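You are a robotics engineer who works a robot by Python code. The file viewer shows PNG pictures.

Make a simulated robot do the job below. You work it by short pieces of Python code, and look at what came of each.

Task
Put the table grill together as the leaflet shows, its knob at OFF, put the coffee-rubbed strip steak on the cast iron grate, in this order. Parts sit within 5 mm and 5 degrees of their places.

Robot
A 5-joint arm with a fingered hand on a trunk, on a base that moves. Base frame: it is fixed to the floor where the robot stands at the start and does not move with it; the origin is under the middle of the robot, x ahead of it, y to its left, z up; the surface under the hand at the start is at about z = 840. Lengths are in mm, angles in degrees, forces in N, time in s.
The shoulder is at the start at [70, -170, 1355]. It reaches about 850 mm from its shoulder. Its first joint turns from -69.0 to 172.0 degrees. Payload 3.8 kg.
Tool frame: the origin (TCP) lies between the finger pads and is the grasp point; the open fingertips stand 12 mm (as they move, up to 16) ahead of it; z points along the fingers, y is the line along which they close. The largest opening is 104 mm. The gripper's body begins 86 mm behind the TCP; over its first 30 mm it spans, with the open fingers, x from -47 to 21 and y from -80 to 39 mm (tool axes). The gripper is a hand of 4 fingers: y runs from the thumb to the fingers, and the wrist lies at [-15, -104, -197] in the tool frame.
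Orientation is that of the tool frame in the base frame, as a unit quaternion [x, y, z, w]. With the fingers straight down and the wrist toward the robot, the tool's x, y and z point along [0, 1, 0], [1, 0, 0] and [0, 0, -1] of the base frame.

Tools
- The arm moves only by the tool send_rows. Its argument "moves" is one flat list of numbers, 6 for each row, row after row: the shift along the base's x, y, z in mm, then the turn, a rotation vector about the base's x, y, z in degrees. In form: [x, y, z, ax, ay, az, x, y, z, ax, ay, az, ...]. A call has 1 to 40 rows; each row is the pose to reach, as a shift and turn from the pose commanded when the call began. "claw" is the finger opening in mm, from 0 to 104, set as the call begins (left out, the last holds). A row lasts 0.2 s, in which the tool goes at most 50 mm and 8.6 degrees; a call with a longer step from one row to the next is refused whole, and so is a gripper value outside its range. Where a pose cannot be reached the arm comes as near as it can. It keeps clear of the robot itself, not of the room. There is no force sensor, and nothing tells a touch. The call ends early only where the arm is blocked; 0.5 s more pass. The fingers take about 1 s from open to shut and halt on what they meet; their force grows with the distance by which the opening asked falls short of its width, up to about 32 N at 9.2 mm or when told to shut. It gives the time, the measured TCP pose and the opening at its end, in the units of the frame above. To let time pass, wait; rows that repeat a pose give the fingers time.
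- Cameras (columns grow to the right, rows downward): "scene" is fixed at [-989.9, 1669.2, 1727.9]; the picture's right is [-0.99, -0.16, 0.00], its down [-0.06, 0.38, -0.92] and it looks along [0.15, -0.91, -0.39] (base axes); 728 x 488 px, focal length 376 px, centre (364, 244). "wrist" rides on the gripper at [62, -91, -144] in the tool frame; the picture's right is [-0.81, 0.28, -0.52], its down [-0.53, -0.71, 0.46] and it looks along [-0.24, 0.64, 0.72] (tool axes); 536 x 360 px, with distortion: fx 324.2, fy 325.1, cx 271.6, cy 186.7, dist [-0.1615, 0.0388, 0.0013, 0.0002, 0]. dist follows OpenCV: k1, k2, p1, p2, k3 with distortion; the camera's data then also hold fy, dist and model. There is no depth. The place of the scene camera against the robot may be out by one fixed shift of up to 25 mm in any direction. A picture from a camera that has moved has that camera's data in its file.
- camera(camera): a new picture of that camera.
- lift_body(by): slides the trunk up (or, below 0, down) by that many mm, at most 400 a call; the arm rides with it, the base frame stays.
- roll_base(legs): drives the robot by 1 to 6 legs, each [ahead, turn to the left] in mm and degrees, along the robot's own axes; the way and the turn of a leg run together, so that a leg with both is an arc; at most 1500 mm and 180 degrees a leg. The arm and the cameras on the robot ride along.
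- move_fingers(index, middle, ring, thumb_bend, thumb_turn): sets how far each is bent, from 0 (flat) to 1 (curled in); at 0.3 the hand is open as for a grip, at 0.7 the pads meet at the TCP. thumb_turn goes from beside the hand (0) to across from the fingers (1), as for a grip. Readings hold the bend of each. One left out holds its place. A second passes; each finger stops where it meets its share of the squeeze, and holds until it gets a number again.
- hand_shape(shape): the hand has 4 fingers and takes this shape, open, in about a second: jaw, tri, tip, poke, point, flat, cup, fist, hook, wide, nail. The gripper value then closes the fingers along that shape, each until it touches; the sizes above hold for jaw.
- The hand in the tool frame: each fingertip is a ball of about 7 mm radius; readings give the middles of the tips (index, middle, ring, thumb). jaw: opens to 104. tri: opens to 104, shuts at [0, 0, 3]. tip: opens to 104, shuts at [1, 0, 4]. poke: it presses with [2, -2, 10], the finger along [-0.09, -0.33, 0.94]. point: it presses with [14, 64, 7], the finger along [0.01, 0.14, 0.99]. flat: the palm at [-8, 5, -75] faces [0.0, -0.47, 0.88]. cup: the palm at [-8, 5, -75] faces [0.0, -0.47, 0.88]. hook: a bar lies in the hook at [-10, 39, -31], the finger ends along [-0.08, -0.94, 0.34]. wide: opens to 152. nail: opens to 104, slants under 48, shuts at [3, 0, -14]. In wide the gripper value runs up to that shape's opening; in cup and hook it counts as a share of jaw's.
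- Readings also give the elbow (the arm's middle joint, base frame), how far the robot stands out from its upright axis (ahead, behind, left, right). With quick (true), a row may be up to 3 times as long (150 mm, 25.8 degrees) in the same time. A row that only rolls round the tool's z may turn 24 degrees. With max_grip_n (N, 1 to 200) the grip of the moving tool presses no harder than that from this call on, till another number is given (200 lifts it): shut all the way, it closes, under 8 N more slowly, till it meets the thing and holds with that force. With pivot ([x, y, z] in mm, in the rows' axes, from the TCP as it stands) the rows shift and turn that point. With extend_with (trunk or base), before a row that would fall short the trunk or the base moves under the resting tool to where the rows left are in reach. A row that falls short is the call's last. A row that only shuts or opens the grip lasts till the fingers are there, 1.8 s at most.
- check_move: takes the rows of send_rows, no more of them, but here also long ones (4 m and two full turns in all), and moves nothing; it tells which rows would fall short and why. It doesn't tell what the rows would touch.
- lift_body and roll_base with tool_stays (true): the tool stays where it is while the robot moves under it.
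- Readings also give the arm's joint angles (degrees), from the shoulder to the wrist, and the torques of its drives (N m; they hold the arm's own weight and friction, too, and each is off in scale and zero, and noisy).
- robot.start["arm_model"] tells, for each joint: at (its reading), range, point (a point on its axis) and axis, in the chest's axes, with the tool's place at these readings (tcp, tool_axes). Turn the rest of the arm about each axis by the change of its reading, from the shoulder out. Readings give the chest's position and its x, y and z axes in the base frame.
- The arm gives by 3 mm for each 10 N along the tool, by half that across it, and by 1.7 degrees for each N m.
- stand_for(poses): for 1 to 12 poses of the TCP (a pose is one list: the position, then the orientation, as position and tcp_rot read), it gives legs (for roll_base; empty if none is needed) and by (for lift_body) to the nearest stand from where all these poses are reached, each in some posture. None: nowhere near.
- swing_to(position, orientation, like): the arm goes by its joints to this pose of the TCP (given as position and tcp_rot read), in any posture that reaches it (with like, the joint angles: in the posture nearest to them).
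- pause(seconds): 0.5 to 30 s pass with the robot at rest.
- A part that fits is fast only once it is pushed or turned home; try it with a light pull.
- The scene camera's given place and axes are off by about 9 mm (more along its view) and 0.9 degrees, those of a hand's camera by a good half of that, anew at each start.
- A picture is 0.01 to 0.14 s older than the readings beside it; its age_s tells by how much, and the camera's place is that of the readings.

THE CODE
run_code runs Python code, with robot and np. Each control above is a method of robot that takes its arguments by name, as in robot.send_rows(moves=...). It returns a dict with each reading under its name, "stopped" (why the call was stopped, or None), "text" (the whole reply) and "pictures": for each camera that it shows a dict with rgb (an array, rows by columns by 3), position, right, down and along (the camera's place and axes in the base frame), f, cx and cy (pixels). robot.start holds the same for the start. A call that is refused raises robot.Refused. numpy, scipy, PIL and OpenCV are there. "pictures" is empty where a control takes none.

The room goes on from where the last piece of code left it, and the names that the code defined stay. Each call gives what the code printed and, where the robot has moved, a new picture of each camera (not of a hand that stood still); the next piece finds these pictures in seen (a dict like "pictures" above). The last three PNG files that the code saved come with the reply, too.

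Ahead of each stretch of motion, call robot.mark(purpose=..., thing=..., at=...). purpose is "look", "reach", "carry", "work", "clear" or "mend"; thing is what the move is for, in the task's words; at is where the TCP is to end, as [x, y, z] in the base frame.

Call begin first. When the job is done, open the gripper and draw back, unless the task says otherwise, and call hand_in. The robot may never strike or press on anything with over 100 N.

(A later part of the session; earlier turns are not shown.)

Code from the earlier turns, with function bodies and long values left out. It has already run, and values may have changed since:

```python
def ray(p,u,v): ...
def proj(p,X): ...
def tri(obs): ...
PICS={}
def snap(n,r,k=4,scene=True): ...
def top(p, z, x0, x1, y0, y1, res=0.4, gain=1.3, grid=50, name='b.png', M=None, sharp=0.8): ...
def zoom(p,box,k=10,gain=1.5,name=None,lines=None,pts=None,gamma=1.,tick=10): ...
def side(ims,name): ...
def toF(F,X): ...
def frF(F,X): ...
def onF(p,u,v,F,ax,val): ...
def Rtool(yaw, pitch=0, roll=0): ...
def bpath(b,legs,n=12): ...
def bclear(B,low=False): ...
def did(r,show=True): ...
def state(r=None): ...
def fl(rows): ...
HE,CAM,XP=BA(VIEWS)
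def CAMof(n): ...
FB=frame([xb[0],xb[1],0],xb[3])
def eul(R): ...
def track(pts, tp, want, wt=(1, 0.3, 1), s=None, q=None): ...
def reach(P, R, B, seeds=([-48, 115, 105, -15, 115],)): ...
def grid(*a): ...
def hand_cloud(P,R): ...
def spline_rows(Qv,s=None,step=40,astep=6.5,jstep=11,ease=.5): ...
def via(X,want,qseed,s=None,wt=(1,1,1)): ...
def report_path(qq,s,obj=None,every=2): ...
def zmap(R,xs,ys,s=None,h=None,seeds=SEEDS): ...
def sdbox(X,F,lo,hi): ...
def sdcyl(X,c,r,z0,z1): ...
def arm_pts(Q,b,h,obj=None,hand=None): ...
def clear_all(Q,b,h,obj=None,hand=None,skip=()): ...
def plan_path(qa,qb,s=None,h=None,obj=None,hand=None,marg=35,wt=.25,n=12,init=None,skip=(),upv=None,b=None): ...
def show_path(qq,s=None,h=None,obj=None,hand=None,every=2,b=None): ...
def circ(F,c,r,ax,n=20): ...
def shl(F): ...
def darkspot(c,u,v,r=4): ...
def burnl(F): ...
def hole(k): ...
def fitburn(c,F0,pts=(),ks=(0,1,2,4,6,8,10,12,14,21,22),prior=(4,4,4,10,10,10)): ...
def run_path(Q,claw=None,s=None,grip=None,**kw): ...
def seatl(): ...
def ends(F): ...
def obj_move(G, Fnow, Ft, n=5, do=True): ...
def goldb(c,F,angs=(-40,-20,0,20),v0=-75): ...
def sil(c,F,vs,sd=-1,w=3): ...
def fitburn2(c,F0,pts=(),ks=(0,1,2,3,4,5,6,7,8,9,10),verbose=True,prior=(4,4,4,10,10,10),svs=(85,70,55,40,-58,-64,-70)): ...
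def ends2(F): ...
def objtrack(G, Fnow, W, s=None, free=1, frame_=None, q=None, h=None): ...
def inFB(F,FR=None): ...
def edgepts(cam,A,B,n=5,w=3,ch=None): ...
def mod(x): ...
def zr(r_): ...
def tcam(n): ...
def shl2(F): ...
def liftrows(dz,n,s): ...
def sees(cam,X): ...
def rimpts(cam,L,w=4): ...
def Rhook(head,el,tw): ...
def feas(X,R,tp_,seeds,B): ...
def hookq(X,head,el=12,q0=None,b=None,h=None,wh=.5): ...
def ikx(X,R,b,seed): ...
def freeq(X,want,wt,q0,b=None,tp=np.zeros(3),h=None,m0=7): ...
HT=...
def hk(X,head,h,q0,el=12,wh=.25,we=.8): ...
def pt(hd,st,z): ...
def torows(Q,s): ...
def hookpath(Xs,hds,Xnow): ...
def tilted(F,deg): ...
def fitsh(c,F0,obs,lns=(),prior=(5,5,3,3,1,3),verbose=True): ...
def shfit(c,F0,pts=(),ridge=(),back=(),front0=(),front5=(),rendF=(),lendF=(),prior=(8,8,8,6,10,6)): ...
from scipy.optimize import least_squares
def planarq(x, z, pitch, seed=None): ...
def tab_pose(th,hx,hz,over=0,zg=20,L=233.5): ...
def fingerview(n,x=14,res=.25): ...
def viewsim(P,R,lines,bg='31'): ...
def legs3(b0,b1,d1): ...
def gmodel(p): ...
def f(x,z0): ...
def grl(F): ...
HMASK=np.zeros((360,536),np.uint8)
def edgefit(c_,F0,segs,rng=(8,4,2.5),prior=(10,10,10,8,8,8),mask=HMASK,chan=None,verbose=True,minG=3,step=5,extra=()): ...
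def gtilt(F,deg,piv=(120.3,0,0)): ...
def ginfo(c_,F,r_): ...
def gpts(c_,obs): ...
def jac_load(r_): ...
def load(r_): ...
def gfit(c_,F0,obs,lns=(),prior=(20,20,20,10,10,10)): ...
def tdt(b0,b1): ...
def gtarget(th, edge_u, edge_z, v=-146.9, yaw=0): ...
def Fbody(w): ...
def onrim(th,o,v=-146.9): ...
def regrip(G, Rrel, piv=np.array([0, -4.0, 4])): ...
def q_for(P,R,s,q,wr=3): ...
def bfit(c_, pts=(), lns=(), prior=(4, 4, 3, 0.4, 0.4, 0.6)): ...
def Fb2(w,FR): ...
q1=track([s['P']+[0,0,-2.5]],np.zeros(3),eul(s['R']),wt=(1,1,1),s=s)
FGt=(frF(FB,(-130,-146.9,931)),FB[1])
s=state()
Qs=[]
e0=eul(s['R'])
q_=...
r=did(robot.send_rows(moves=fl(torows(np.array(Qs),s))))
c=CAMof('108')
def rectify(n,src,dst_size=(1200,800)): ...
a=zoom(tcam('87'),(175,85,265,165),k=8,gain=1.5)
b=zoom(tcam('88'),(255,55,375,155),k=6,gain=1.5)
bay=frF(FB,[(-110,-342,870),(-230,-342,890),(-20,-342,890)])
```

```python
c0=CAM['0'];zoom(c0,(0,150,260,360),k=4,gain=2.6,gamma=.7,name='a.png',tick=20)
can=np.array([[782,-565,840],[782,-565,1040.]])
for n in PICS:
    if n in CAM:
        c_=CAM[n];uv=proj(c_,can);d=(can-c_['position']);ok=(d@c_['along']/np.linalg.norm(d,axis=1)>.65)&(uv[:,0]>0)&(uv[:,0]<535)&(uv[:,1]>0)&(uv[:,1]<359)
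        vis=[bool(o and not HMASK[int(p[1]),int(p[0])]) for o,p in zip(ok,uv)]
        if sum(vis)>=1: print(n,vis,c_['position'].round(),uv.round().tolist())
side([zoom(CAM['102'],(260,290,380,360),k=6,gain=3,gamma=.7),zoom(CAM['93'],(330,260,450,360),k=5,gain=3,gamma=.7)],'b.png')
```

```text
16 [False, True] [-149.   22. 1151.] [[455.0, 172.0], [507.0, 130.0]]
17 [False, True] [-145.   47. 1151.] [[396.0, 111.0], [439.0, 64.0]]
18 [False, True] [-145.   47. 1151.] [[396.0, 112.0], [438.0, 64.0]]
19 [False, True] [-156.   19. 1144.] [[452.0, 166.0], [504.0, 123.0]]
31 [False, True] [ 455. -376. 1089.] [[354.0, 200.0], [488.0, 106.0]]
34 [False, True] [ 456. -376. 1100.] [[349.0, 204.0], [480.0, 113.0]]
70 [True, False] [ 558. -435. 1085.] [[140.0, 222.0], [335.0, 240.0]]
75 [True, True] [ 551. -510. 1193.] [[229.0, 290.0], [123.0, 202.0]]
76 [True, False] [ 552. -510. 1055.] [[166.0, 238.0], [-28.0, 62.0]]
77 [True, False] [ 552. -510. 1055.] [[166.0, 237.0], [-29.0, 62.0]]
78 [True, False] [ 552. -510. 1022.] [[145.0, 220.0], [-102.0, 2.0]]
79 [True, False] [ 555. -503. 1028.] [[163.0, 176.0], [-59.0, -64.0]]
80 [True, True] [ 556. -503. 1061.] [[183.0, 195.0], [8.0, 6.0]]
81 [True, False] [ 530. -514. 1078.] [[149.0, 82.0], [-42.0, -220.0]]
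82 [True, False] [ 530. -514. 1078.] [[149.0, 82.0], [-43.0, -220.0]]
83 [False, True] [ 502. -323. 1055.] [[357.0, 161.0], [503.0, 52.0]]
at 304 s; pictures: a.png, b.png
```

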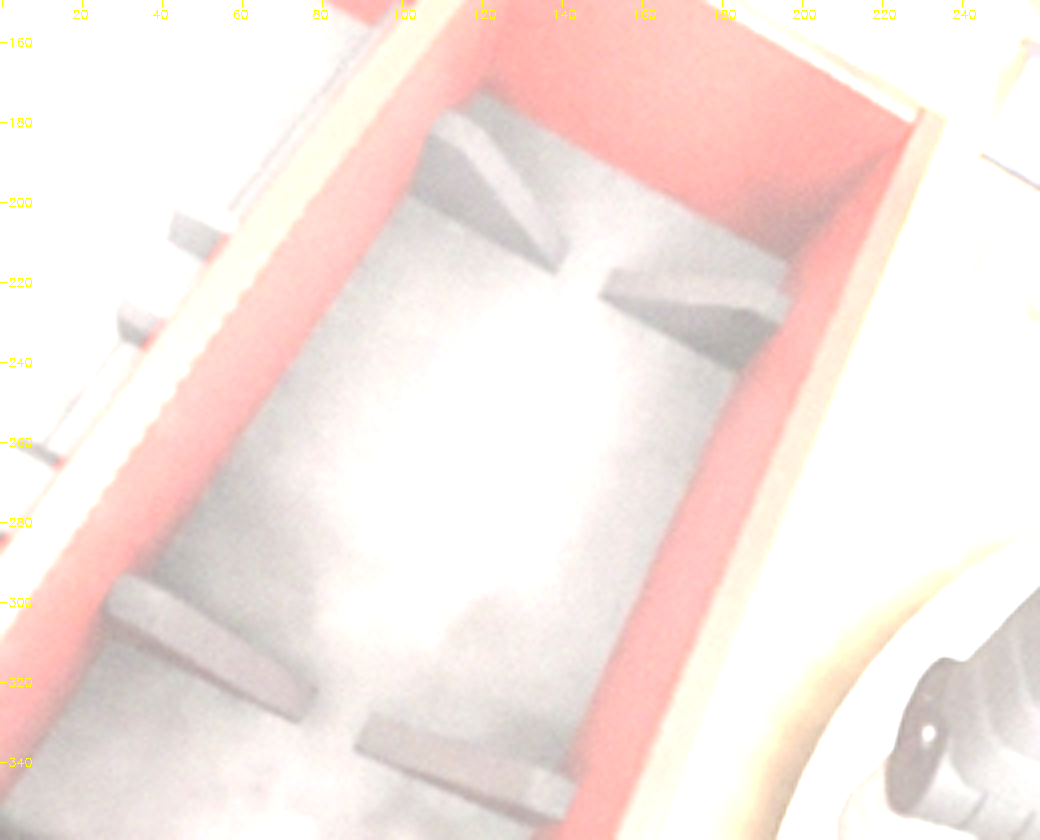

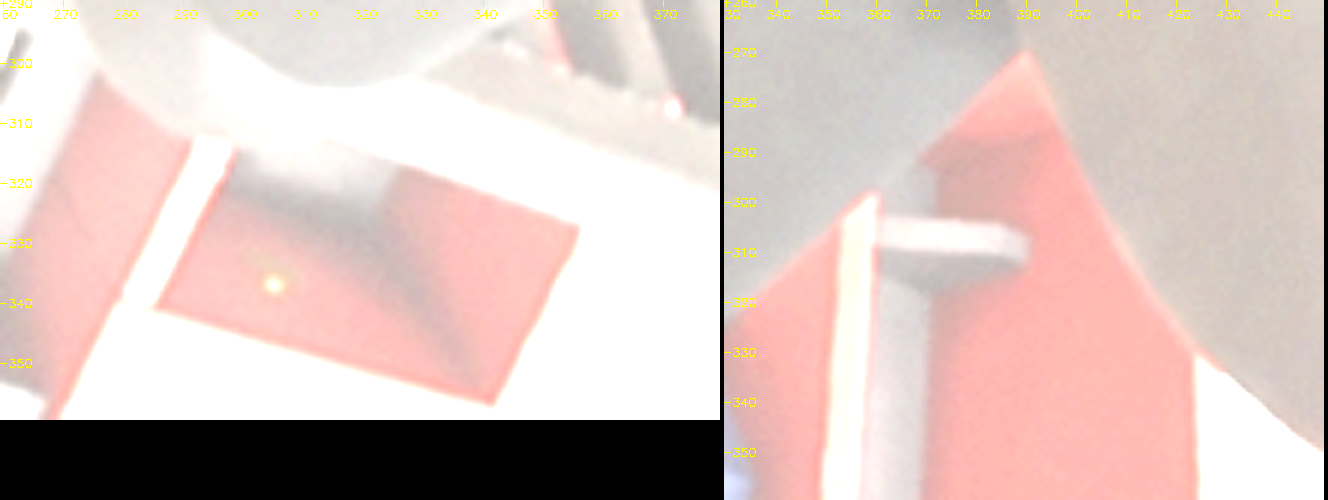

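```python
side([zoom(CAM['102'],(270,300,360,360),k=8,gain=3.5,gamma=1),zoom(CAM['101'],(245,295,330,360),k=7,gain=3.5,gamma=1)],'a.png')
side([zoom(CAM['75'],(70,160,280,345),k=4,gain=1.6,tick=20),zoom(CAM['80'],(0,0,230,240),k=3,gain=1.6,tick=20)],'b.png')
side([zoom(CAM['70'],(90,150,350,310),k=3,gain=1.6,tick=20),zoom(CAM['83'],(380,0,536,150),k=4,gain=1.6,tick=20)],'c.png')
```

```text
at 304 s; pictures: a.png, b.png, c.png
```

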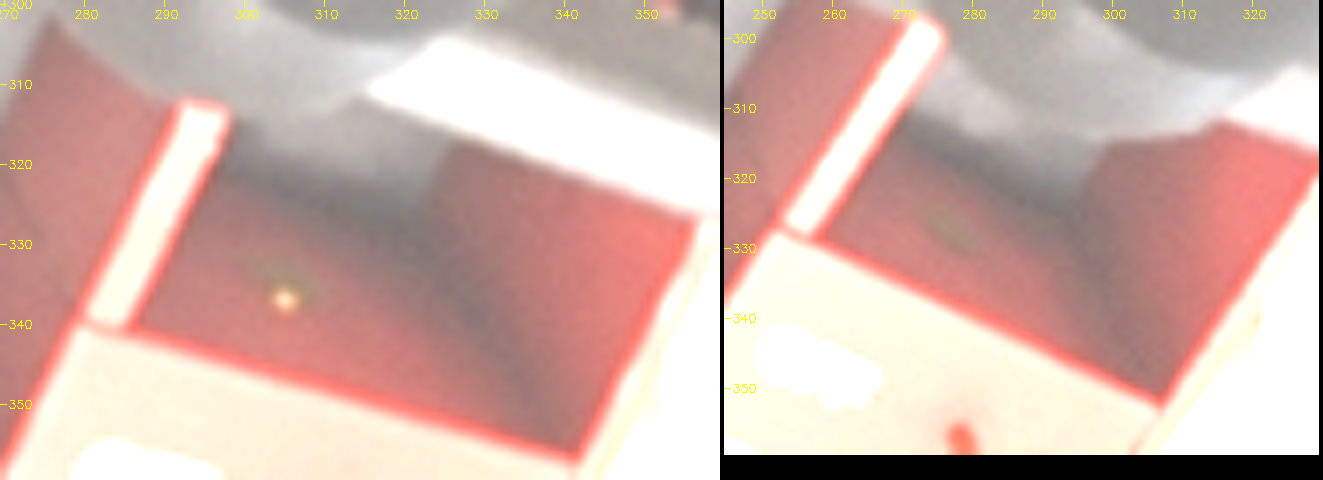

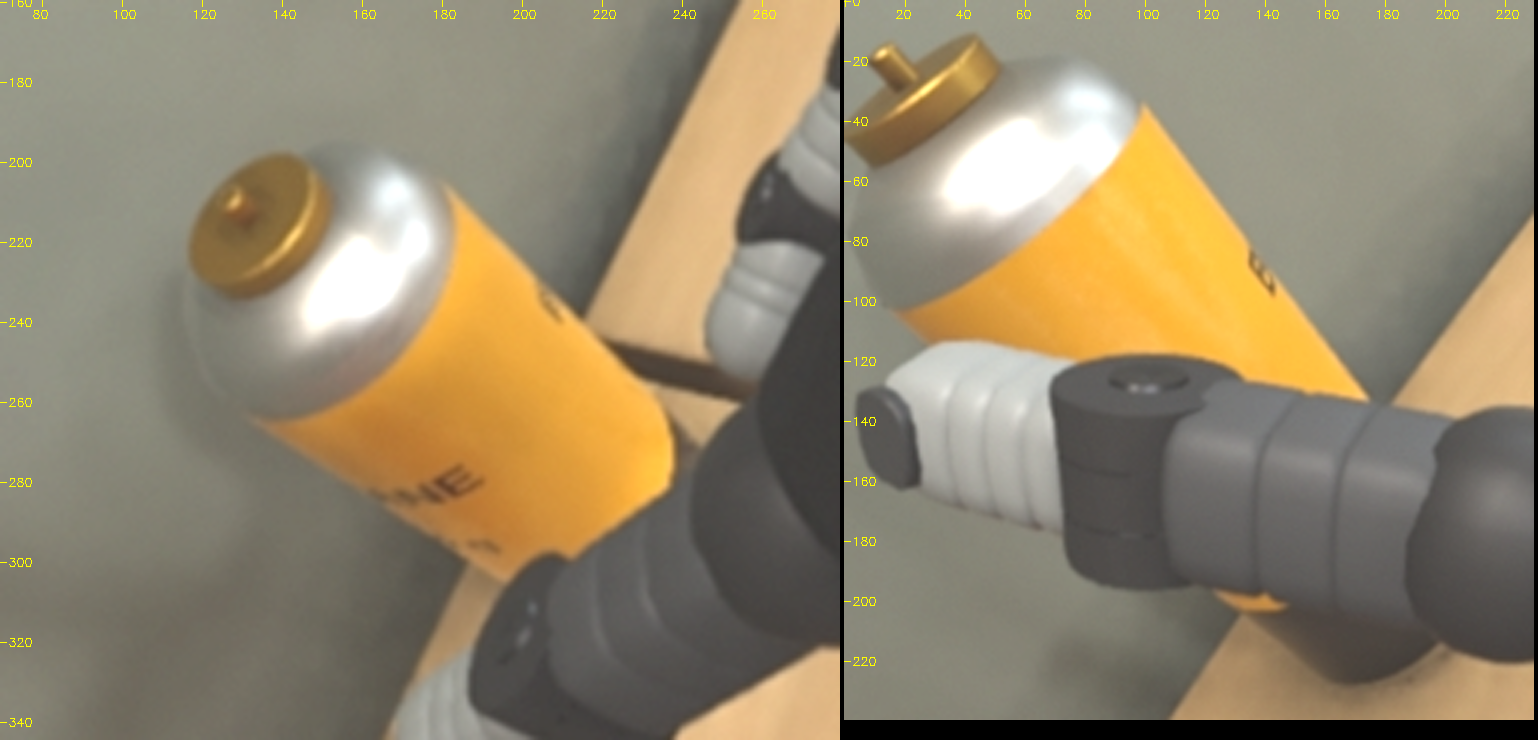

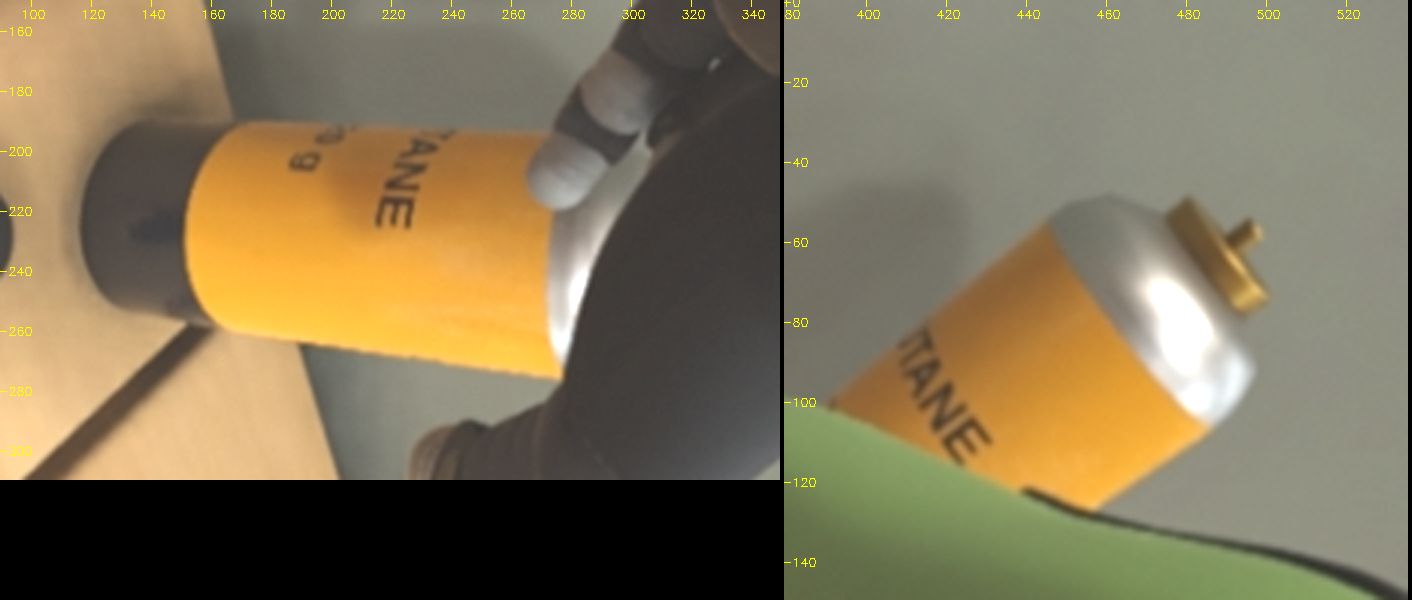

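```python
print('nozzle',tri([(CAM['75'],128,209.5),(CAM['80'],12.3,16),(CAM['83'],497.7,56.3)]))
sil=[('75',181,206),('75',232,256),('75',131,263),('75',196,305),('80',100,34.5),('80',174,132),('80',19,104),('80',141,213),('70',168,190),('70',270,194),('70',165,260),('70',276,276),('83',446,54),('83',391,100),('83',486,106.5),('83',458,127)]
def f(x):
    res=[]
    for n,u,v in sil:
        o,d=ray(CAM[n],u,v);nn=np.array([-d[1],d[0]]);nn/=np.linalg.norm(nn);res.append(abs((x[:2]-o[:2])@nn)-x[2])
    return np.array(res)
rr=least_squares(f,[782,-565,33]);print(rr.x,rr.fun.round(1));CANXY=rr.x[:2];CR=rr.x[2]
def zat(n,u,v):
    o,d=ray(CAM[n],u,v);t=(CANXY-o[:2])@d[:2]/(d[:2]@d[:2]);X=o+d*t;return X[2].round(1),np.linalg.norm(X[:2]-CANXY).round(1)
for k in[('83',446,54),('83',486,106.5),('83',481,48.5),('83',501,74),('83',474.5,53),('83',494.5,79),('83',460,48),('83',497,92),('83',497.7,56.3),('80',100,34.5),('80',19,104),('80',43,11),('80',52,24),('70',168,190),('70',165,260)]: print(k,zat(*k))
c0=CAM['0']
for nme,p_,z in[('floor BL',(120.5,172),857),('floor BR',(196,215),857),('cr1 inner L',(138,218),857),('cr1 inner R',(149,223.5),857),('cr1 wall L',(102,198.5),857),('cr1 wall R',(184,242),857),('cr2 in L',(73.5,330),857),('cr2 in R',(88,336),857),('rim BR in',(228,180),939.5),('rim R in',(153,359),939.5),('div',(0,345),939.5),('div',(117,150),939.5)]: print(nme,onF(c0,*p_,FB,2,z))
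print('cradle tops',onF(c0,107,182,FB,1,-294),onF(c0,193,230,FB,1,-390),onF(c0,26,301,FB,1,-294),onF(c0,139,355,FB,1,-390))
print('inlet',onF(CAM['102'],303.5,334,FB,0,-208),onF(CAM['101'],276.5,327.5,FB,0,-208),'floor front',onF(CAM['102'],322,327.5,FB,0,-209),onF(CAM['101'],294,326,FB,0,-209))
```

```text
nozzle (array([ 777.33, -561.75, 1035.15]), [[-0.5, 0.2], [1.1, 0.6], [0.4, -0.2]])
[ 776.43 -561.18   33.  ] [ 0.3  1.4 -0.5 -0.1 -0.5 -0.7 -0.6  1.6  0.1  0.1  0.4 -0.1 -0.2 -0.4 -1.   0.4]
('83', 446, 54) (np.float64(1000.6), np.float64(32.8))
('83', 486, 106.5) (np.float64(999.6), np.float64(32.0))
('83', 481, 48.5) (np.float64(1027.9), np.float64(15.6))
('83', 501, 74) (np.float64(1027.7), np.float64(14.8))
('83', 474.5, 53) (np.float64(1021.0), np.float64(16.1))
('83', 494.5, 79) (np.float64(1020.5), np.float64(15.1))
('83', 460, 48) (np.float64(1013.9), np.float64(28.6))
('83', 497, 92) (np.float64(1015.4), np.float64(26.5))
('83', 497.7, 56.3) (np.float64(1034.8), np.float64(0.3))
('80', 100, 34.5) (np.float64(1000.3), np.float64(32.5))
('80', 19, 104) (np.float64(999.0), np.float64(32.4))
('80', 43, 11) (np.float64(1029.0), np.float64(14.7))
('80', 52, 24) (np.float64(1020.8), np.float64(13.8))
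('70', 168, 190) (np.float64(880.4), np.float64(33.1))
('70', 165, 260) (np.float64(886.8), np.float64(33.4))
floor BL [  -7.71 -295.28  857.  ]
floor BR [  -7.98 -388.97  857.  ]
cr1 inner L [ -44.41 -336.29  857.  ]
cr1 inner R [ -43.93 -348.71  857.  ]
cr1 wall L [ -44.84 -295.61  857.  ]
cr1 wall R [ -43.68 -389.75  857.  ]
cr2 in L [-163.47 -335.79  857.  ]
cr2 in R [-163.  -348.7  857. ]
rim BR in [  -7.06 -390.13  939.5 ]
rim R in [-167.9  -391.47  939.5 ]
div [-194.79 -306.05  939.5 ]
div [ -39.65 -295.35  939.5 ]
cradle tops [ -38.1  -294.    880.03] [ -36.72 -390.    877.08] [-161.32 -294.    876.97] [-163.77 -390.    888.7 ]
inlet [-208.   -340.33  900.73] [-208.   -341.63  899.83] floor front [-209.   -399.96  846.33] [-209.   -396.48  850.2 ]
at 304 s; pictures: none, as the robot has not moved
```

```python
import time
Bg=grid(np.arange(-200,121,40),np.arange(-480,41,40),np.arange(-30,111,10)).astype(float);Bg=Bg[(bclear(Bg,True)>15)];print(len(Bg))
SD=([-48,115,105,-15,115],[-30,45,110,-60,80],[20,20,80,-40,0],[0,60,90,-30,150],[10,40,90,-60,-80])
def best_over(P,Rs,B=Bg,seeds=SD,hmin=1090):
    out=np.full(len(B),-1.);arg=np.zeros(len(B),int);QQ=np.zeros((len(B),6))
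    for i,R_ in enumerate(Rs):
        for sd_ in seeds:
            Q_,h_,mg,sv=reach(P[i] if np.ndim(P)>1 else P,R_,B,seeds=(sd_,));mg=np.where((h_<=1480)&(h_>=hmin),mg,-1);k=mg>out;out[k]=mg[k];arg[k]=i;QQ[k]=np.c_[Q_,h_][k]
    return out,arg,QQ
t0=time.time();Pb=frF(FB,(-100,-342,925));RES={}
for be in(0,15,30):
    RES['place+',be]=best_over(Pb,[Rtool(92.4,0,-be)]);RES['place-',be]=best_over(Pb,[Rtool(-87.6,0,be)])
    for k in('place+','place-'):
        m_=RES[k,be][0];ok=m_>8;print(k,be,ok.sum(),Bg[ok].min(0) if ok.any() else '',Bg[ok].max(0) if ok.any() else '',time.time()-t0)
```

```text
1113
place+ 0 214 [-200. -480.    0.] [  0.  40. 110.] 2.4741482734680176
place- 0 9 [-200. -480.   30.] [-80.  40.  80.] 2.4747495651245117
place+ 15 258 [-200. -480.    0.] [ 0. 40. 90.] 4.908541679382324
place- 15 17 [-200. -120.   30.] [-40.  40.  50.] 4.908908843994141
place+ 30 211 [-200. -480.    0.] [ 0. 40. 80.] 7.321119785308838
place- 30 16 [-200. -160.   30.] [ 0. 40. 80.] 7.321462631225586
at 304 s; pictures: none, as the robot has not moved
```

```python
Bg=grid(np.arange(-160,141,30),np.arange(-480,1,30),np.arange(-20,101,10)).astype(float);Bg=Bg[(bclear(Bg)>25)];print(len(Bg))
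SD=([-48,115,105,-15,115],[-30,45,110,-60,80],[20,20,80,-40,0],[0,30,90,-30,-80])
t0=time.time();RES={}
AZ=np.arange(-90,41,10)
for be in(15,30):
    RES['place',be]=best_over(Pb,[Rtool(92.4,0,-be)],B=Bg,seeds=SD,hmin=1220)
    RES['pick',be]=best_over(np.r_[CANXY,940],[Rtool(a-90,0,90-be) for a in AZ],B=Bg,seeds=SD[2:]+([30,10,60,-10,90],),hmin=1060)
    ok=(RES['place',be][0]>8)&(RES['pick',be][0]>8);print(be,(RES['pick',be][0]>8).sum(),ok.sum(),time.time()-t0)
    idx=np.where(ok)[0];sc_=np.minimum(RES['place',be][0],RES['pick',be][0])[idx]
    for i in idx[np.argsort(-sc_)][:14]: print(Bg[i],int(bclear(Bg[i][None],True)[0]),'pick az',AZ[RES['pick',be][1][i]],RES['pick',be][2][i].round(),'place',RES['place',be][2][i].round())
```

```text
1569
15 779 193 15.04255747795105
[-160. -240.   40.] 180 pick az 20 [  31.   62.   37.  -17.  131. 1121.] place [ -44.  118.  114.   -0.   70. 1240.]
[-70. -90.  20.] 99 pick az 10 [  39.   52.   50.  -28.  119. 1092.] place [ -44.  120.  123.    3.   55. 1240.]
[-130. -450.   60.] 72 pick az 20 [ -42.   89.   70.  -53. -148. 1174.] place [ -45.  126.  116.  -15.   92. 1228.]
[-100. -150.   30.] 121 pick az 10 [  29.   62.   57.  -36.  133. 1064.] place [ -46.  115.  121.   -2.   58. 1263.]
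[-100. -180.   30.] 123 pick az 20 [  24.   58.   49.  -19.  133. 1149.] place [ -42.  122.  124.   -3.   66. 1225.]
[-130. -450.   90.] 72 pick az 10 [ -46.   61.   29.  -39. -137. 1279.] place [ -46.   60.   86.   -8.   48. 1477.]
[-100. -480.   90.] 37 pick az 0 [ -30.   58.   27.  -52. -148. 1321.] place [ -47.   64.   96.  -17.   53. 1450.]
[-130. -480.   90.] 66 pick az 10 [ -43.   62.   31.  -42. -141. 1285.] place [ -47.   67.   91.  -12.   56. 1446.]
[-130. -240.   40.] 150 pick az 20 [   9.   71.   56.  -27.  154. 1106.] place [ -45.  116.  119.   -6.   67. 1253.]
[-130. -210.   40.] 148 pick az 10 [  15.   72.   57.  -39.  151. 1068.] place [ -48.  110.  116.   -4.   60. 1285.]
[ -70. -150.   30.] 92 pick az 20 [  10.   67.   58.  -20.  149. 1135.] place [ -48.  112.  125.   -7.   54. 1276.]
[-100. -360.   80.] 74 pick az 0 [ -40.   62.   36.  -48. -143. 1296.] place [ -48.   57.   95.  -10.   38. 1480.]
[-160. -420.   60.] 108 pick az 20 [ -37.   87.   60.  -43. -154. 1150.] place [ -47.  118.  111.  -11.   84. 1255.]
[-100. -300.   50.] 104 pick az 10 [ -39.   88.   70.  -53. -151. 1169.] place [ -48.  108.  124.  -18.   66. 1287.]
30 706 145 29.81930375099182
[-160. -210.   40.] 178 pick az 10 [  50.   61.   31.  -37.  109. 1100.] place [ -42.  102.  121.  -17.   45. 1265.]
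[-160. -270.   60.] 171 pick az -10 [  23.   74.   27.  -54.  146. 1125.] place [ -43.   66.  105.  -16.   23. 1403.]
[-160. -300.   60.] 155 pick az -10 [  21.   73.   33.  -60.  148. 1125.] place [ -44.   74.  111.  -22.   31. 1366.]
[-160. -330.   60.] 141 pick az -10 [  23.   74.   40.  -67.  146. 1095.] place [ -44.   84.  116.  -27.   41. 1328.]
[-160. -270.   50.] 171 pick az 0 [  32.   70.   44.  -57.  132. 1082.] place [ -44.   93.  119.  -23.   43. 1297.]
[-160. -420.   60.] 108 pick az 0 [  17.   70.   52.  -68.  149. 1136.] place [ -44.  117.  121.  -32.   74. 1233.]
[-160. -300.   50.] 155 pick az 10 [  20.   65.   40.  -40.  139. 1188.] place [ -43.  103.  123.  -26.   53. 1262.]
[-160. -240.   50.] 178 pick az 0 [  31.   70.   36.  -49.  132. 1108.] place [ -45.   84.  115.  -19.   34. 1332.]
[-130. -240.   50.] 148 pick az -10 [  22.   71.   47.  -65.  144. 1109.] place [ -45.   79.  119.  -23.   29. 1339.]
[-130. -180.   40.] 146 pick az 10 [  34.   60.   27.  -25.  122. 1202.] place [ -45.   90.  121.  -17.   32. 1310.]
[-160. -210.   50.] 176 pick az 0 [  37.   71.   29.  -44.  127. 1097.] place [ -46.   77.  110.  -13.   27. 1364.]
[-160. -240.   40.] 180 pick az 10 [  49.   61.   41.  -47.  110. 1064.] place [ -40.  111.  124.  -19.   54. 1229.]
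[-100. -240.   50.] 118 pick az 30 [  -3.   65.   26.    1.  151. 1289.] place [ -46.   74.  124.  -27.   24. 1344.]
[-130. -210.   50.] 146 pick az -10 [  21.   71.   40.  -58.  145. 1129.] place [ -46.   72.  114.  -17.   22. 1375.]
at 304 s; pictures: none, as the robot has not moved
```

```python
def sees(P,minvis=None):
    out=[]
    for n in PICS:
        if n in CAM:
            c_=CAM[n];uv=proj(c_,P);d=(P-c_['position']);ok=(d@c_['along']/np.linalg.norm(d,axis=1)>.65)&(uv[:,0]>0)&(uv[:,0]<535)&(uv[:,1]>0)&(uv[:,1]<359)
            vis=[bool(o and not HMASK[int(p[1]),int(p[0])]) for o,p in zip(ok,uv)]
            if sum(vis)>=(minvis or len(P)): out.append((n,sum(vis),int(np.linalg.norm(d.mean(0)))))
    return out
stp=np.array([[360+a,-455+b,865.] for a in(-60,0,60) for b in(-60,0,60)]);print(sees(stp,3))
lp=np.array([[659,-272,847],[765,-264,847],[672,-479,847],[780,-469,847],[719,-372,865.]]);print(sees(lp,4))
```

```text
[('29', 5, 718), ('101', 5, 729)]
[('20', 4, 971), ('23', 4, 948), ('24', 4, 932), ('25', 4, 895), ('83', 4, 302), ('86', 4, 274)]
at 304 s; pictures: none, as the robot has not moved
```

```python
print(sees(np.array([[360,-455,865.]])),sees(np.array([[320,-400,865.]])))
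ims=[]
for n in('29','101','108','102'):
    ims.append(top(CAM[n],862,220,520,-590,-290,res=.75,gain=1.4,name=None))
side(ims[:2],'a.png');side(ims[2:],'b.png')
zoom(CAM['86'],(80,0,360,170),k=5,gain=1.6,name='c.png',tick=20);
```

```text
[('29', 1, 718), ('101', 1, 729)] [('29', 1, 659), ('101', 1, 698), ('102', 1, 664)]
at 304 s; pictures: a.png, b.png, c.png
```

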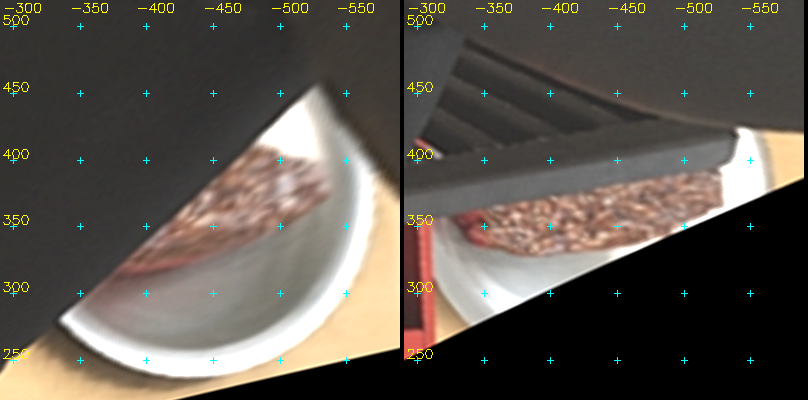

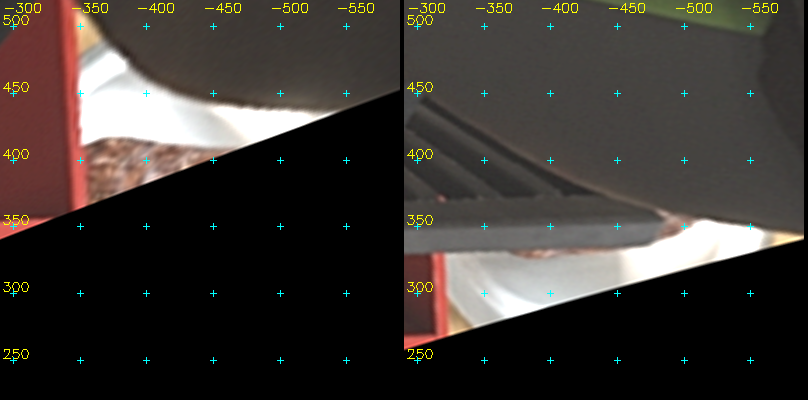

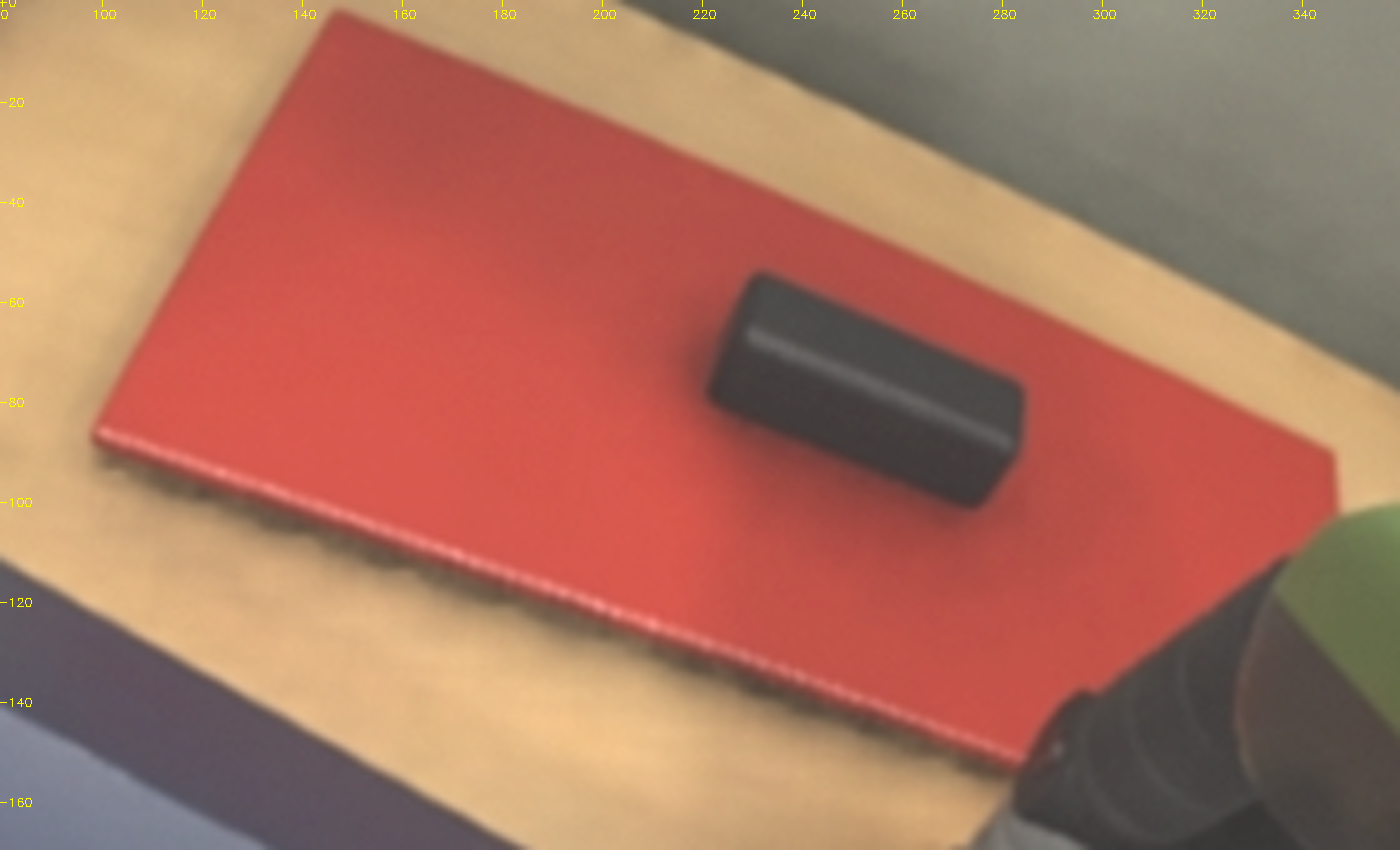

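```python
t0=time.time()
Bg=grid(np.arange(-160,-9,30),np.arange(-420,-59,30),np.arange(20,81,7.5)).astype(float);Bg=Bg[(bclear(Bg)>25)];print(len(Bg))
SD=([-48,115,105,-15,115],[-40,60,70,-10,110],[0,40,80,-40,40],[-40,80,60,-40,-150])
RES={}
def pair(name,opts):
    # opts: list of (label,(P,R,hmin),(P,R,hmin))
    best=np.full(len(Bg),-1.);lab=[None]*len(Bg);qq=np.zeros((len(Bg),2,6))
    for l,a,b in opts:
        ra=best_over(a[0],a[1],B=Bg,seeds=SD,hmin=a[2]);rb=best_over(b[0],b[1],B=Bg,seeds=SD,hmin=b[2]);m_=np.minimum(ra[0],rb[0]);k=m_>best+1
        best[k]=m_[k];qq[k,0]=ra[2][k];qq[k,1]=rb[2][k]
        for i in np.where(k)[0]: lab[i]=(l,int(ra[1][i]),int(rb[1][i]))
    RES[name]=(best,lab,qq);print(name,(best>5).sum(),round(time.time()-t0))
AZ=np.arange(-40,41,10)
pair('can',[(be,(np.r_[CANXY,940],[Rtool(a-90,0,90-be) for a in AZ],1080),(Pb,[Rtool(92.4,0,-be)],1200)) for be in(10,20,30)])
Pl=np.array([719,-372,858.]);Pl2=frF(FB,(-104,-342,953))
pair('lid',[(ro,(Pl,[Rtool(3.7,0,ro)],1080),(Pl2,[Rtool(92.4,0,ro)],1200)) for ro in(0,-10,-20,-30,10)])
Pk=np.array([554,-520,853.]);Pk2=frF(FB,(-231,-343,953))
pair('knob',[((ya,ro),(Pk,[Rtool(ya,0,ro)],1080),(Pk2,[Rtool(ya-47.6,0,ro)],1200)) for ya in(-10,10,30,50,70) for ro in(0,-15)])
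Ps=np.array([370,-432,860.]);Ps2=frF(FB,(-130,-147,955))
pair('steak',[(ro,(Ps,[Rtool(8,0,ro)],1150),(Ps2,[Rtool(y,0,ro) for y in(-10,2,15,30)],1200)) for ro in(0,-10)])
M=np.array([RES[k][0] for k in RES]);sc_=M.min(0)
for i in np.argsort(-sc_)[:12]: print(Bg[i],M[:,i].round(),[RES[k][1][i] for k in RES])
```

```text
630
can 294 18
lid 208 24
knob 63 35
steak 14 41
[-160.  -180.    42.5] [17.  1.  3. 24.] [(20, 5, 0), (-20, 0, 0), ((50, 0), 0, 0), (0, 0, 3)]
[ -10. -150.   65.] [-1. -1. -1. -1.] [None, None, None, None]
[ -10.  -150.    72.5] [-1. -1. -1. -1.] [None, None, None, None]
[ -10. -150.   80.] [-1. -1. -1. -1.] [None, None, None, None]
[ -10. -120.   20.] [11. 12. -1. -1.] [(10, 6, 0), (10, 0, 0), None, None]
[ -10.  -120.    27.5] [12. 10. -1. -1.] [(10, 8, 0), (-20, 0, 0), None, None]
[ -10. -120.   35.] [12. 12. -1. -1.] [(30, 7, 0), (-30, 0, 0), None, None]
[ -10.  -120.    42.5] [12. 12. -1. -1.] [(30, 8, 0), (-30, 0, 0), None, None]
[ -10. -120.   50.] [ 8. -1. -1. -1.] [(20, 3, 0), None, None, None]
[ -10.  -180.    72.5] [-1. -1. -1. -1.] [None, None, None, None]
[ -10. -180.   80.] [-1. -1. -1. -1.] [None, None, None, None]
[ -10. -150.   20.] [-1. -1. -1. -1.] [None, None, None, None]
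at 304 s; pictures: none, as the robot has not moved
```

```python
sc_=M[:3].min(0)
for i in np.argsort(-sc_)[:14]: print(Bg[i],M[:,i].round(),[RES[k][1][i] for k in RES])
print()
sc_=M[:2].min(0)
for i in np.argsort(-sc_)[:14]: print(Bg[i],M[:,i].round(),[RES[k][1][i] for k in RES],RES['can'][2][i].round().tolist())
print()
for i in np.where(M[3]>5)[0]: print(Bg[i],M[:,i].round(),RES['steak'][1][i],RES['steak'][2][i].round().tolist())
```

```text
[-160.  -420.    72.5] [14. 18. 14. -1.] [(10, 5, 0), (-30, 0, 0), ((70, 0), 0, 0), None]
[-130. -210.   35.] [21. 21. 13. -1.] [(20, 6, 0), (-20, 0, 0), ((70, 0), 0, 0), None]
[-160.  -240.    42.5] [22. 19. 13. -1.] [(30, 5, 0), (-20, 0, 0), ((70, 0), 0, 0), None]
[-160. -240.   50.] [21. 21. 11. -1.] [(30, 4, 0), (-30, 0, 0), ((70, 0), 0, 0), None]
[-100. -150.   35.] [19. 19. 11. -1.] [(30, 4, 0), (-30, 0, 0), ((70, 0), 0, 0), None]
[-160. -360.   65.] [16. 23. 10. -1.] [(30, 3, 0), (-30, 0, 0), ((70, 0), 0, 0), None]
[-160.  -390.    72.5] [14. 10. 13. -1.] [(10, 5, 0), (-30, 0, 0), ((70, 0), 0, 0), None]
[-160. -390.   65.] [18. 22.  9. -1.] [(20, 6, 0), (-30, 0, 0), ((70, 0), 0, 0), None]
[-160. -330.   65.] [17. 15.  9. -1.] [(30, 3, 0), (-30, 0, 0), ((70, 0), 0, 0), None]
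[-160.  -300.    57.5] [22. 22.  9. -1.] [(30, 5, 0), (-30, 0, 0), ((70, 0), 0, 0), None]
[-160.  -270.    57.5] [22. 20.  8. -1.] [(30, 4, 0), (-30, 0, 0), ((70, 0), 0, 0), None]
[-160.  -330.    57.5] [21. 22.  8. -1.] [(30, 4, 0), (-30, 0, 0), ((70, 0), 0, 0), None]
[-130.  -180.    42.5] [20. 20.  8. -1.] [(30, 4, 0), (-30, 0, 0), ((70, 0), 0, 0), None]
[-130.  -210.    42.5] [21. 20.  8. -1.] [(30, 4, 0), (-30, 0, 0), ((70, 0), 0, 0), None]

[-160.  -300.    57.5] [22. 22.  9. -1.] [(30, 5, 0), (-30, 0, 0), ((70, 0), 0, 0), None] [[12.0, 67.0, 25.0, -28.0, 150.0, 1237.0], [-44.0, 81.0, 115.0, -24.0, 36.0, 1338.0]]
[-160. -240.   50.] [21. 21. 11. -1.] [(30, 4, 0), (-30, 0, 0), ((70, 0), 0, 0), None] [[31.0, 70.0, 36.0, -49.0, 132.0, 1108.0], [-45.0, 84.0, 115.0, -19.0, 34.0, 1332.0]]
[-130. -210.   35.] [21. 21. 13. -1.] [(20, 6, 0), (-20, 0, 0), ((70, 0), 0, 0), None] [[32.0, 56.0, 34.0, -14.0, 124.0, 1192.0], [-42.0, 118.0, 123.0, -9.0, 63.0, 1231.0]]
[-160.  -330.    57.5] [21. 22.  8. -1.] [(30, 4, 0), (-30, 0, 0), ((70, 0), 0, 0), None] [[14.0, 69.0, 39.0, -52.0, 151.0, 1186.0], [-44.0, 91.0, 119.0, -28.0, 46.0, 1301.0]]
[-130. -240.   50.] [21. 21.  1. -1.] [(30, 3, 0), (-30, 0, 0), ((70, 0), 0, 0), None] [[22.0, 71.0, 47.0, -65.0, 144.0, 1109.0], [-45.0, 79.0, 119.0, -23.0, 29.0, 1339.0]]
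[-160. -330.   50.] [21. 22.  2. -1.] [(10, 8, 0), (-20, 0, 0), ((70, 0), 0, 0), None] [[16.0, 66.0, 23.0, 14.0, 146.0, 1164.0], [-45.0, 119.0, 110.0, 0.0, 80.0, 1248.0]]
[-160. -210.   50.] [20. 20.  1. -1.] [(30, 4, 0), (-30, 0, 0), ((50, 0), 0, 0), None] [[37.0, 71.0, 29.0, -44.0, 127.0, 1097.0], [-46.0, 77.0, 110.0, -13.0, 27.0, 1364.0]]
[-160.  -390.    57.5] [22. 20. -1. -1.] [(30, 4, 0), (-20, 0, 0), None, None] [[19.0, 70.0, 52.0, -67.0, 146.0, 1125.0], [-43.0, 113.0, 122.0, -31.0, 68.0, 1238.0]]
[-130.  -210.    42.5] [21. 20.  8. -1.] [(30, 4, 0), (-30, 0, 0), ((70, 0), 0, 0), None] [[29.0, 66.0, 48.0, -54.0, 132.0, 1113.0], [-45.0, 91.0, 123.0, -22.0, 36.0, 1299.0]]
[-130. -330.   50.] [20. 20. -1. -1.] [(20, 8, 0), (-20, 0, 0), None, None] [[12.0, 61.0, 22.0, 12.0, 141.0, 1260.0], [-44.0, 116.0, 123.0, -20.0, 72.0, 1248.0]]
[-100. -240.   50.] [20. 20. -1. -1.] [(30, 7, 0), (-30, 0, 0), None, None] [[-3.0, 65.0, 26.0, 1.0, 151.0, 1289.0], [-46.0, 74.0, 124.0, -27.0, 24.0, 1344.0]]
[-130. -210.   50.] [20. 20. -1. -1.] [(30, 3, 0), (-30, 0, 0), None, None] [[21.0, 71.0, 40.0, -58.0, 145.0, 1129.0], [-46.0, 72.0, 114.0, -17.0, 22.0, 1375.0]]
[-160.  -270.    57.5] [22. 20.  8. -1.] [(30, 4, 0), (-30, 0, 0), ((70, 0), 0, 0), None] [[17.0, 69.0, 25.0, -39.0, 148.0, 1194.0], [-44.0, 73.0, 110.0, -19.0, 28.0, 1375.0]]
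[-130.  -270.    42.5] [20. 20. -1. -1.] [(20, 5, 0), (-20, 0, 0), None, None] [[12.0, 70.0, 62.0, -48.0, 150.0, 1103.0], [-43.0, 116.0, 124.0, -15.0, 67.0, 1240.0]]

[-160.  -180.    42.5] [17.  1.  3. 24.] (0, 0, 3) [[-42.0, 52.0, 80.0, -16.0, 78.0, 1452.0], [4.0, 9.0, 99.0, -67.0, 15.0, 1452.0]]
[-160. -150.   35.] [-1. 19. -1. 16.] (0, 0, 3) [[-50.0, 68.0, 92.0, -20.0, 89.0, 1382.0], [6.0, 4.0, 99.0, -68.0, 6.0, 1443.0]]
[-160.  -120.    27.5] [-1. -1. -1. 13.] (0, 0, 3) [[-53.0, 82.0, 97.0, -19.0, 98.0, 1336.0], [8.0, -2.0, 103.0, -74.0, -3.0, 1412.0]]
[-160.  -120.    42.5] [-1. 18.  3. 21.] (0, 0, 2) [[-42.0, 52.0, 68.0, -4.0, 78.0, 1463.0], [5.0, 18.0, 122.0, -94.0, 31.0, 1332.0]]
[-160.  -90.   20.] [-1. -1. -1. 12.] (0, 0, 3) [[-54.0, 95.0, 98.0, -16.0, 104.0, 1296.0], [9.0, -7.0, 101.0, -73.0, -11.0, 1415.0]]
[-160.  -90.   35.] [-1. -1.  5.  7.] (0, 0, 2) [[-49.0, 65.0, 80.0, -7.0, 86.0, 1401.0], [15.0, 13.0, 128.0, -108.0, 20.0, 1259.0]]
[-160.   -90.    42.5] [-1. 12.  8. 24.] (0, 0, 2) [[-42.0, 52.0, 62.0, 2.0, 78.0, 1462.0], [-5.0, 20.0, 113.0, -76.0, 35.0, 1419.0]]
[-160.  -60.   35.] [-1. -1.  7. 21.] (-10, 0, 3) [[-45.0, 62.0, 78.0, -15.0, 76.0, 1414.0], [-1.0, 14.0, 115.0, -78.0, 6.0, 1398.0]]
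[-160.   -60.    42.5] [-1. 11.  9. 19.] (0, 0, 1) [[-42.0, 53.0, 57.0, 8.0, 79.0, 1456.0], [-2.0, 27.0, 125.0, -96.0, 48.0, 1343.0]]
[-130.  -60.   35.] [-1. 13.  0. 17.] (0, 0, 2) [[-46.0, 58.0, 71.0, -0.0, 79.0, 1434.0], [-1.0, 15.0, 127.0, -91.0, 25.0, 1345.0]]
[-100. -120.   35.] [18. 17. -1. 11.] (0, 0, 3) [[-42.0, 49.0, 78.0, -9.0, 69.0, 1468.0], [8.0, 3.0, 133.0, -104.0, 6.0, 1282.0]]
[-100.   -90.    27.5] [17. 19. -1. 17.] (0, 0, 3) [[-49.0, 64.0, 91.0, -13.0, 79.0, 1398.0], [-5.0, -2.0, 106.0, -64.0, -3.0, 1469.0]]
[-100.  -60.   20.] [-1. -1. -1. 14.] (0, 0, 3) [[-52.0, 78.0, 96.0, -13.0, 88.0, 1347.0], [-0.0, -7.0, 119.0, -82.0, -12.0, 1379.0]]
[-70. -60.  20.] [17. -1. -1. 15.] (0, 0, 3) [[-51.0, 71.0, 95.0, -13.0, 81.0, 1372.0], [-8.0, -8.0, 110.0, -65.0, -14.0, 1463.0]]
at 304 s; pictures: none, as the robot has not moved
```

```python
t0=time.time()
Bg=grid(np.arange(-190,-99,15),np.arange(-285,-149,15),np.arange(30,56,4)).astype(float);print(len(Bg))
SD=([-48,100,110,-15,70],[-40,60,70,-10,110],[10,40,80,-40,60])
RES={}
AZ=np.arange(-20,41,10)
pair('can',[(be,(np.r_[CANXY,935],[Rtool(a-90,0,90-be) for a in AZ],1130),(Pb,[Rtool(92.4,0,-be)],1200)) for be in(15,22)])
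pair('lid',[(ro,(Pl,[Rtool(3.7,0,ro)],1130),(Pl2,[Rtool(92.4,0,ro)],1200)) for ro in(0,-10,-20)])
pair('knob',[((ya,ro),(Pk,[Rtool(ya,0,ro)],1130),(Pk2,[Rtool(ya-47.6,0,ro)],1200)) for ya in(40,55,70,85) for ro in(0,)])
pair('steak',[(ro,(Ps,[Rtool(8,0,ro)],1150),(Ps2,[Rtool(y,0,ro) for y in(2,20,40,60,92)],1200)) for ro in(0,-10,-20)])
M=np.array([RES[k][0] for k in RES]);sc_=M.min(0)+.01*M[:3].min(0)
for i in np.argsort(-sc_)[:10]: print(Bg[i],M[:,i].round(),[RES[k][1][i] for k in RES])
i=np.argmax(sc_)
for k in RES: print(k,RES[k][2][i].round())
```

```text
490
can 214 5
lid 119 8
knob 92 11
steak 102 17
[-160. -255.   42.] [23. 23. 13. 18.] [(22, 4, 0), (-20, 0, 0), ((70, 0), 0, 0), (0, 0, 2)]
[-130. -210.   38.] [22. 17. 12. 22.] [(22, 4, 0), (-20, 0, 0), ((70, 0), 0, 0), (0, 0, 2)]
[-160. -285.   46.] [22. 22.  9. 27.] [(22, 4, 0), (-20, 0, 0), ((70, 0), 0, 0), (0, 0, 2)]
[-100. -165.   34.] [19.  7. 11. 19.] [(22, 3, 0), (-20, 0, 0), ((70, 0), 0, 0), (0, 0, 2)]
[-100. -195.   30.] [18. 14.  7. 11.] [(15, 4, 0), (-20, 0, 0), ((70, 0), 0, 0), (-10, 0, 3)]
[-175. -285.   54.] [18.  5. 12. 13.] [(22, 3, 0), (-20, 0, 0), ((70, 0), 0, 0), (-20, 0, 3)]
[-130. -240.   38.] [19. 20.  3. 17.] [(22, 4, 0), (-20, 0, 0), ((70, 0), 0, 0), (-10, 0, 3)]
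[-175. -270.   54.] [18.  2. 12.  2.] [(22, 3, 0), (-20, 0, 0), ((70, 0), 0, 0), (-20, 0, 3)]
[-160. -285.   54.] [ 7.  1. 10.  5.] [(22, 3, 0), (-20, 0, 0), ((70, 0), 0, 0), (-20, 0, 3)]
[-100. -180.   30.] [20. 16. 13. -1.] [(15, 4, 0), (-20, 0, 0), ((70, 0), 0, 0), None]
can [[  34.   59.   28.  -15.  125. 1180.]
 [ -43.  114.  119.  -11.   63. 1243.]]
lid [[  58.   42.   30.  -58.    2. 1164.]
 [ -43.  115.  118.   -9.   65. 1274.]]
knob [[ -53.  101.   39.   67.   78. 1134.]
 [ -21.   21.  130.  -75.   33. 1405.]]
steak [[ -48.   64.  104.  -36.   90. 1378.]
 [  13.    1.   83.  -59.    2. 1476.]]
at 304 s; pictures: none, as the robot has not moved
```

```python
s=state();b3=np.array([-160,-255,42.])
f=lambda x:(bpath(s['b'],[[0,x[0]],[x[1],0],[-90,x[2]]],1)[-1]-b3)
x=least_squares(f,[95,-300,-55]).x;L=[[0.,float(x[0])],[float(x[1]),0.],[-90.,float(x[2])]];print(L)
for b_ in bpath(s['b'],L,4):
    d,p,m=clear_all(s['q'][None],b_,s['h'],None,HT);print(b_.round(),bclear(b_[None]).round(),p.round(),{k:int(v[0]) for k,v in d.items() if v[0]<200})
robot.mark(purpose='reach',thing='butane cartridge',at=[767,-564,937])
r=did(robot.roll_base(legs=L));r=did(robot.pause(seconds=.5))
snap('109',r);c=CAMof('109');zoom(c,(0,0,536,360),k=2,gain=1.6,name='a.png',tick=50,lines=grl(FGt));
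```

```text
[[0.0, 99.67132687273596], [-315.2877908489166, 0.0], [-90.0, -59.64270667735984]]
[-197.  136.   27.] [175.] [[ 262.  195. 1051.]] {'table': 167, 'body': 105, 'chest': 156}
[-197.  136.   52.] [175.] [[ 194.  383. 1051.]] {'table': 167, 'chest': 156}
[-197.  136.   77.] [175.] [[  54.  524. 1051.]] {'table': 191, 'chest': 156}
[-197.  136.  102.] [175.] [[-134.  594. 1051.]] {'chest': 156}
[-181.   58.  102.] [206.] [[-118.  516. 1051.]] {'chest': 156}
[-165.  -19.  102.] [195.] [[-102.  439. 1051.]] {'chest': 156}
[-149.  -96.  102.] [185.] [[ -86.  362. 1051.]] {'chest': 156}
[-133. -173.  102.] [174.] [[ -70.  285. 1051.]] {'chest': 156}
[-132. -196.   87.] [194.] [[  47.  231. 1051.]] {'chest': 156}
[-136. -218.   72.] [183.] [[ 147.  148. 1051.]] {'table': 169, 'body': 135, 'chest': 156}
[-145. -238.   57.] [178.] [[ 222.   43. 1051.]] {'table': 167, 'body': 101, 'chest': 156}
[-160. -255.   42.] [180.] [[ 267.  -78. 1051.]] {'table': 167, 'body': 96, 'chest': 156}
None t 313.6 P [276.4, -69.9, 1050.3] w 24.1 q [-11.6, -0.1, 125.4, -67.8, -0.9] base [-153.3, -250.8, 42.5] h 1480.4 ypr [43.2, 8.9, -0.5]
None t 314.1 P [276.3, -70.3, 1050.5] w 24.1 q [-11.6, -0.1, 125.4, -67.8, -0.9] base [-153.3, -250.8, 42.5] h 1480.4 ypr [43.2, 9.0, -0.5]
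at 314 s; pictures: scene, wrist, a.png
```

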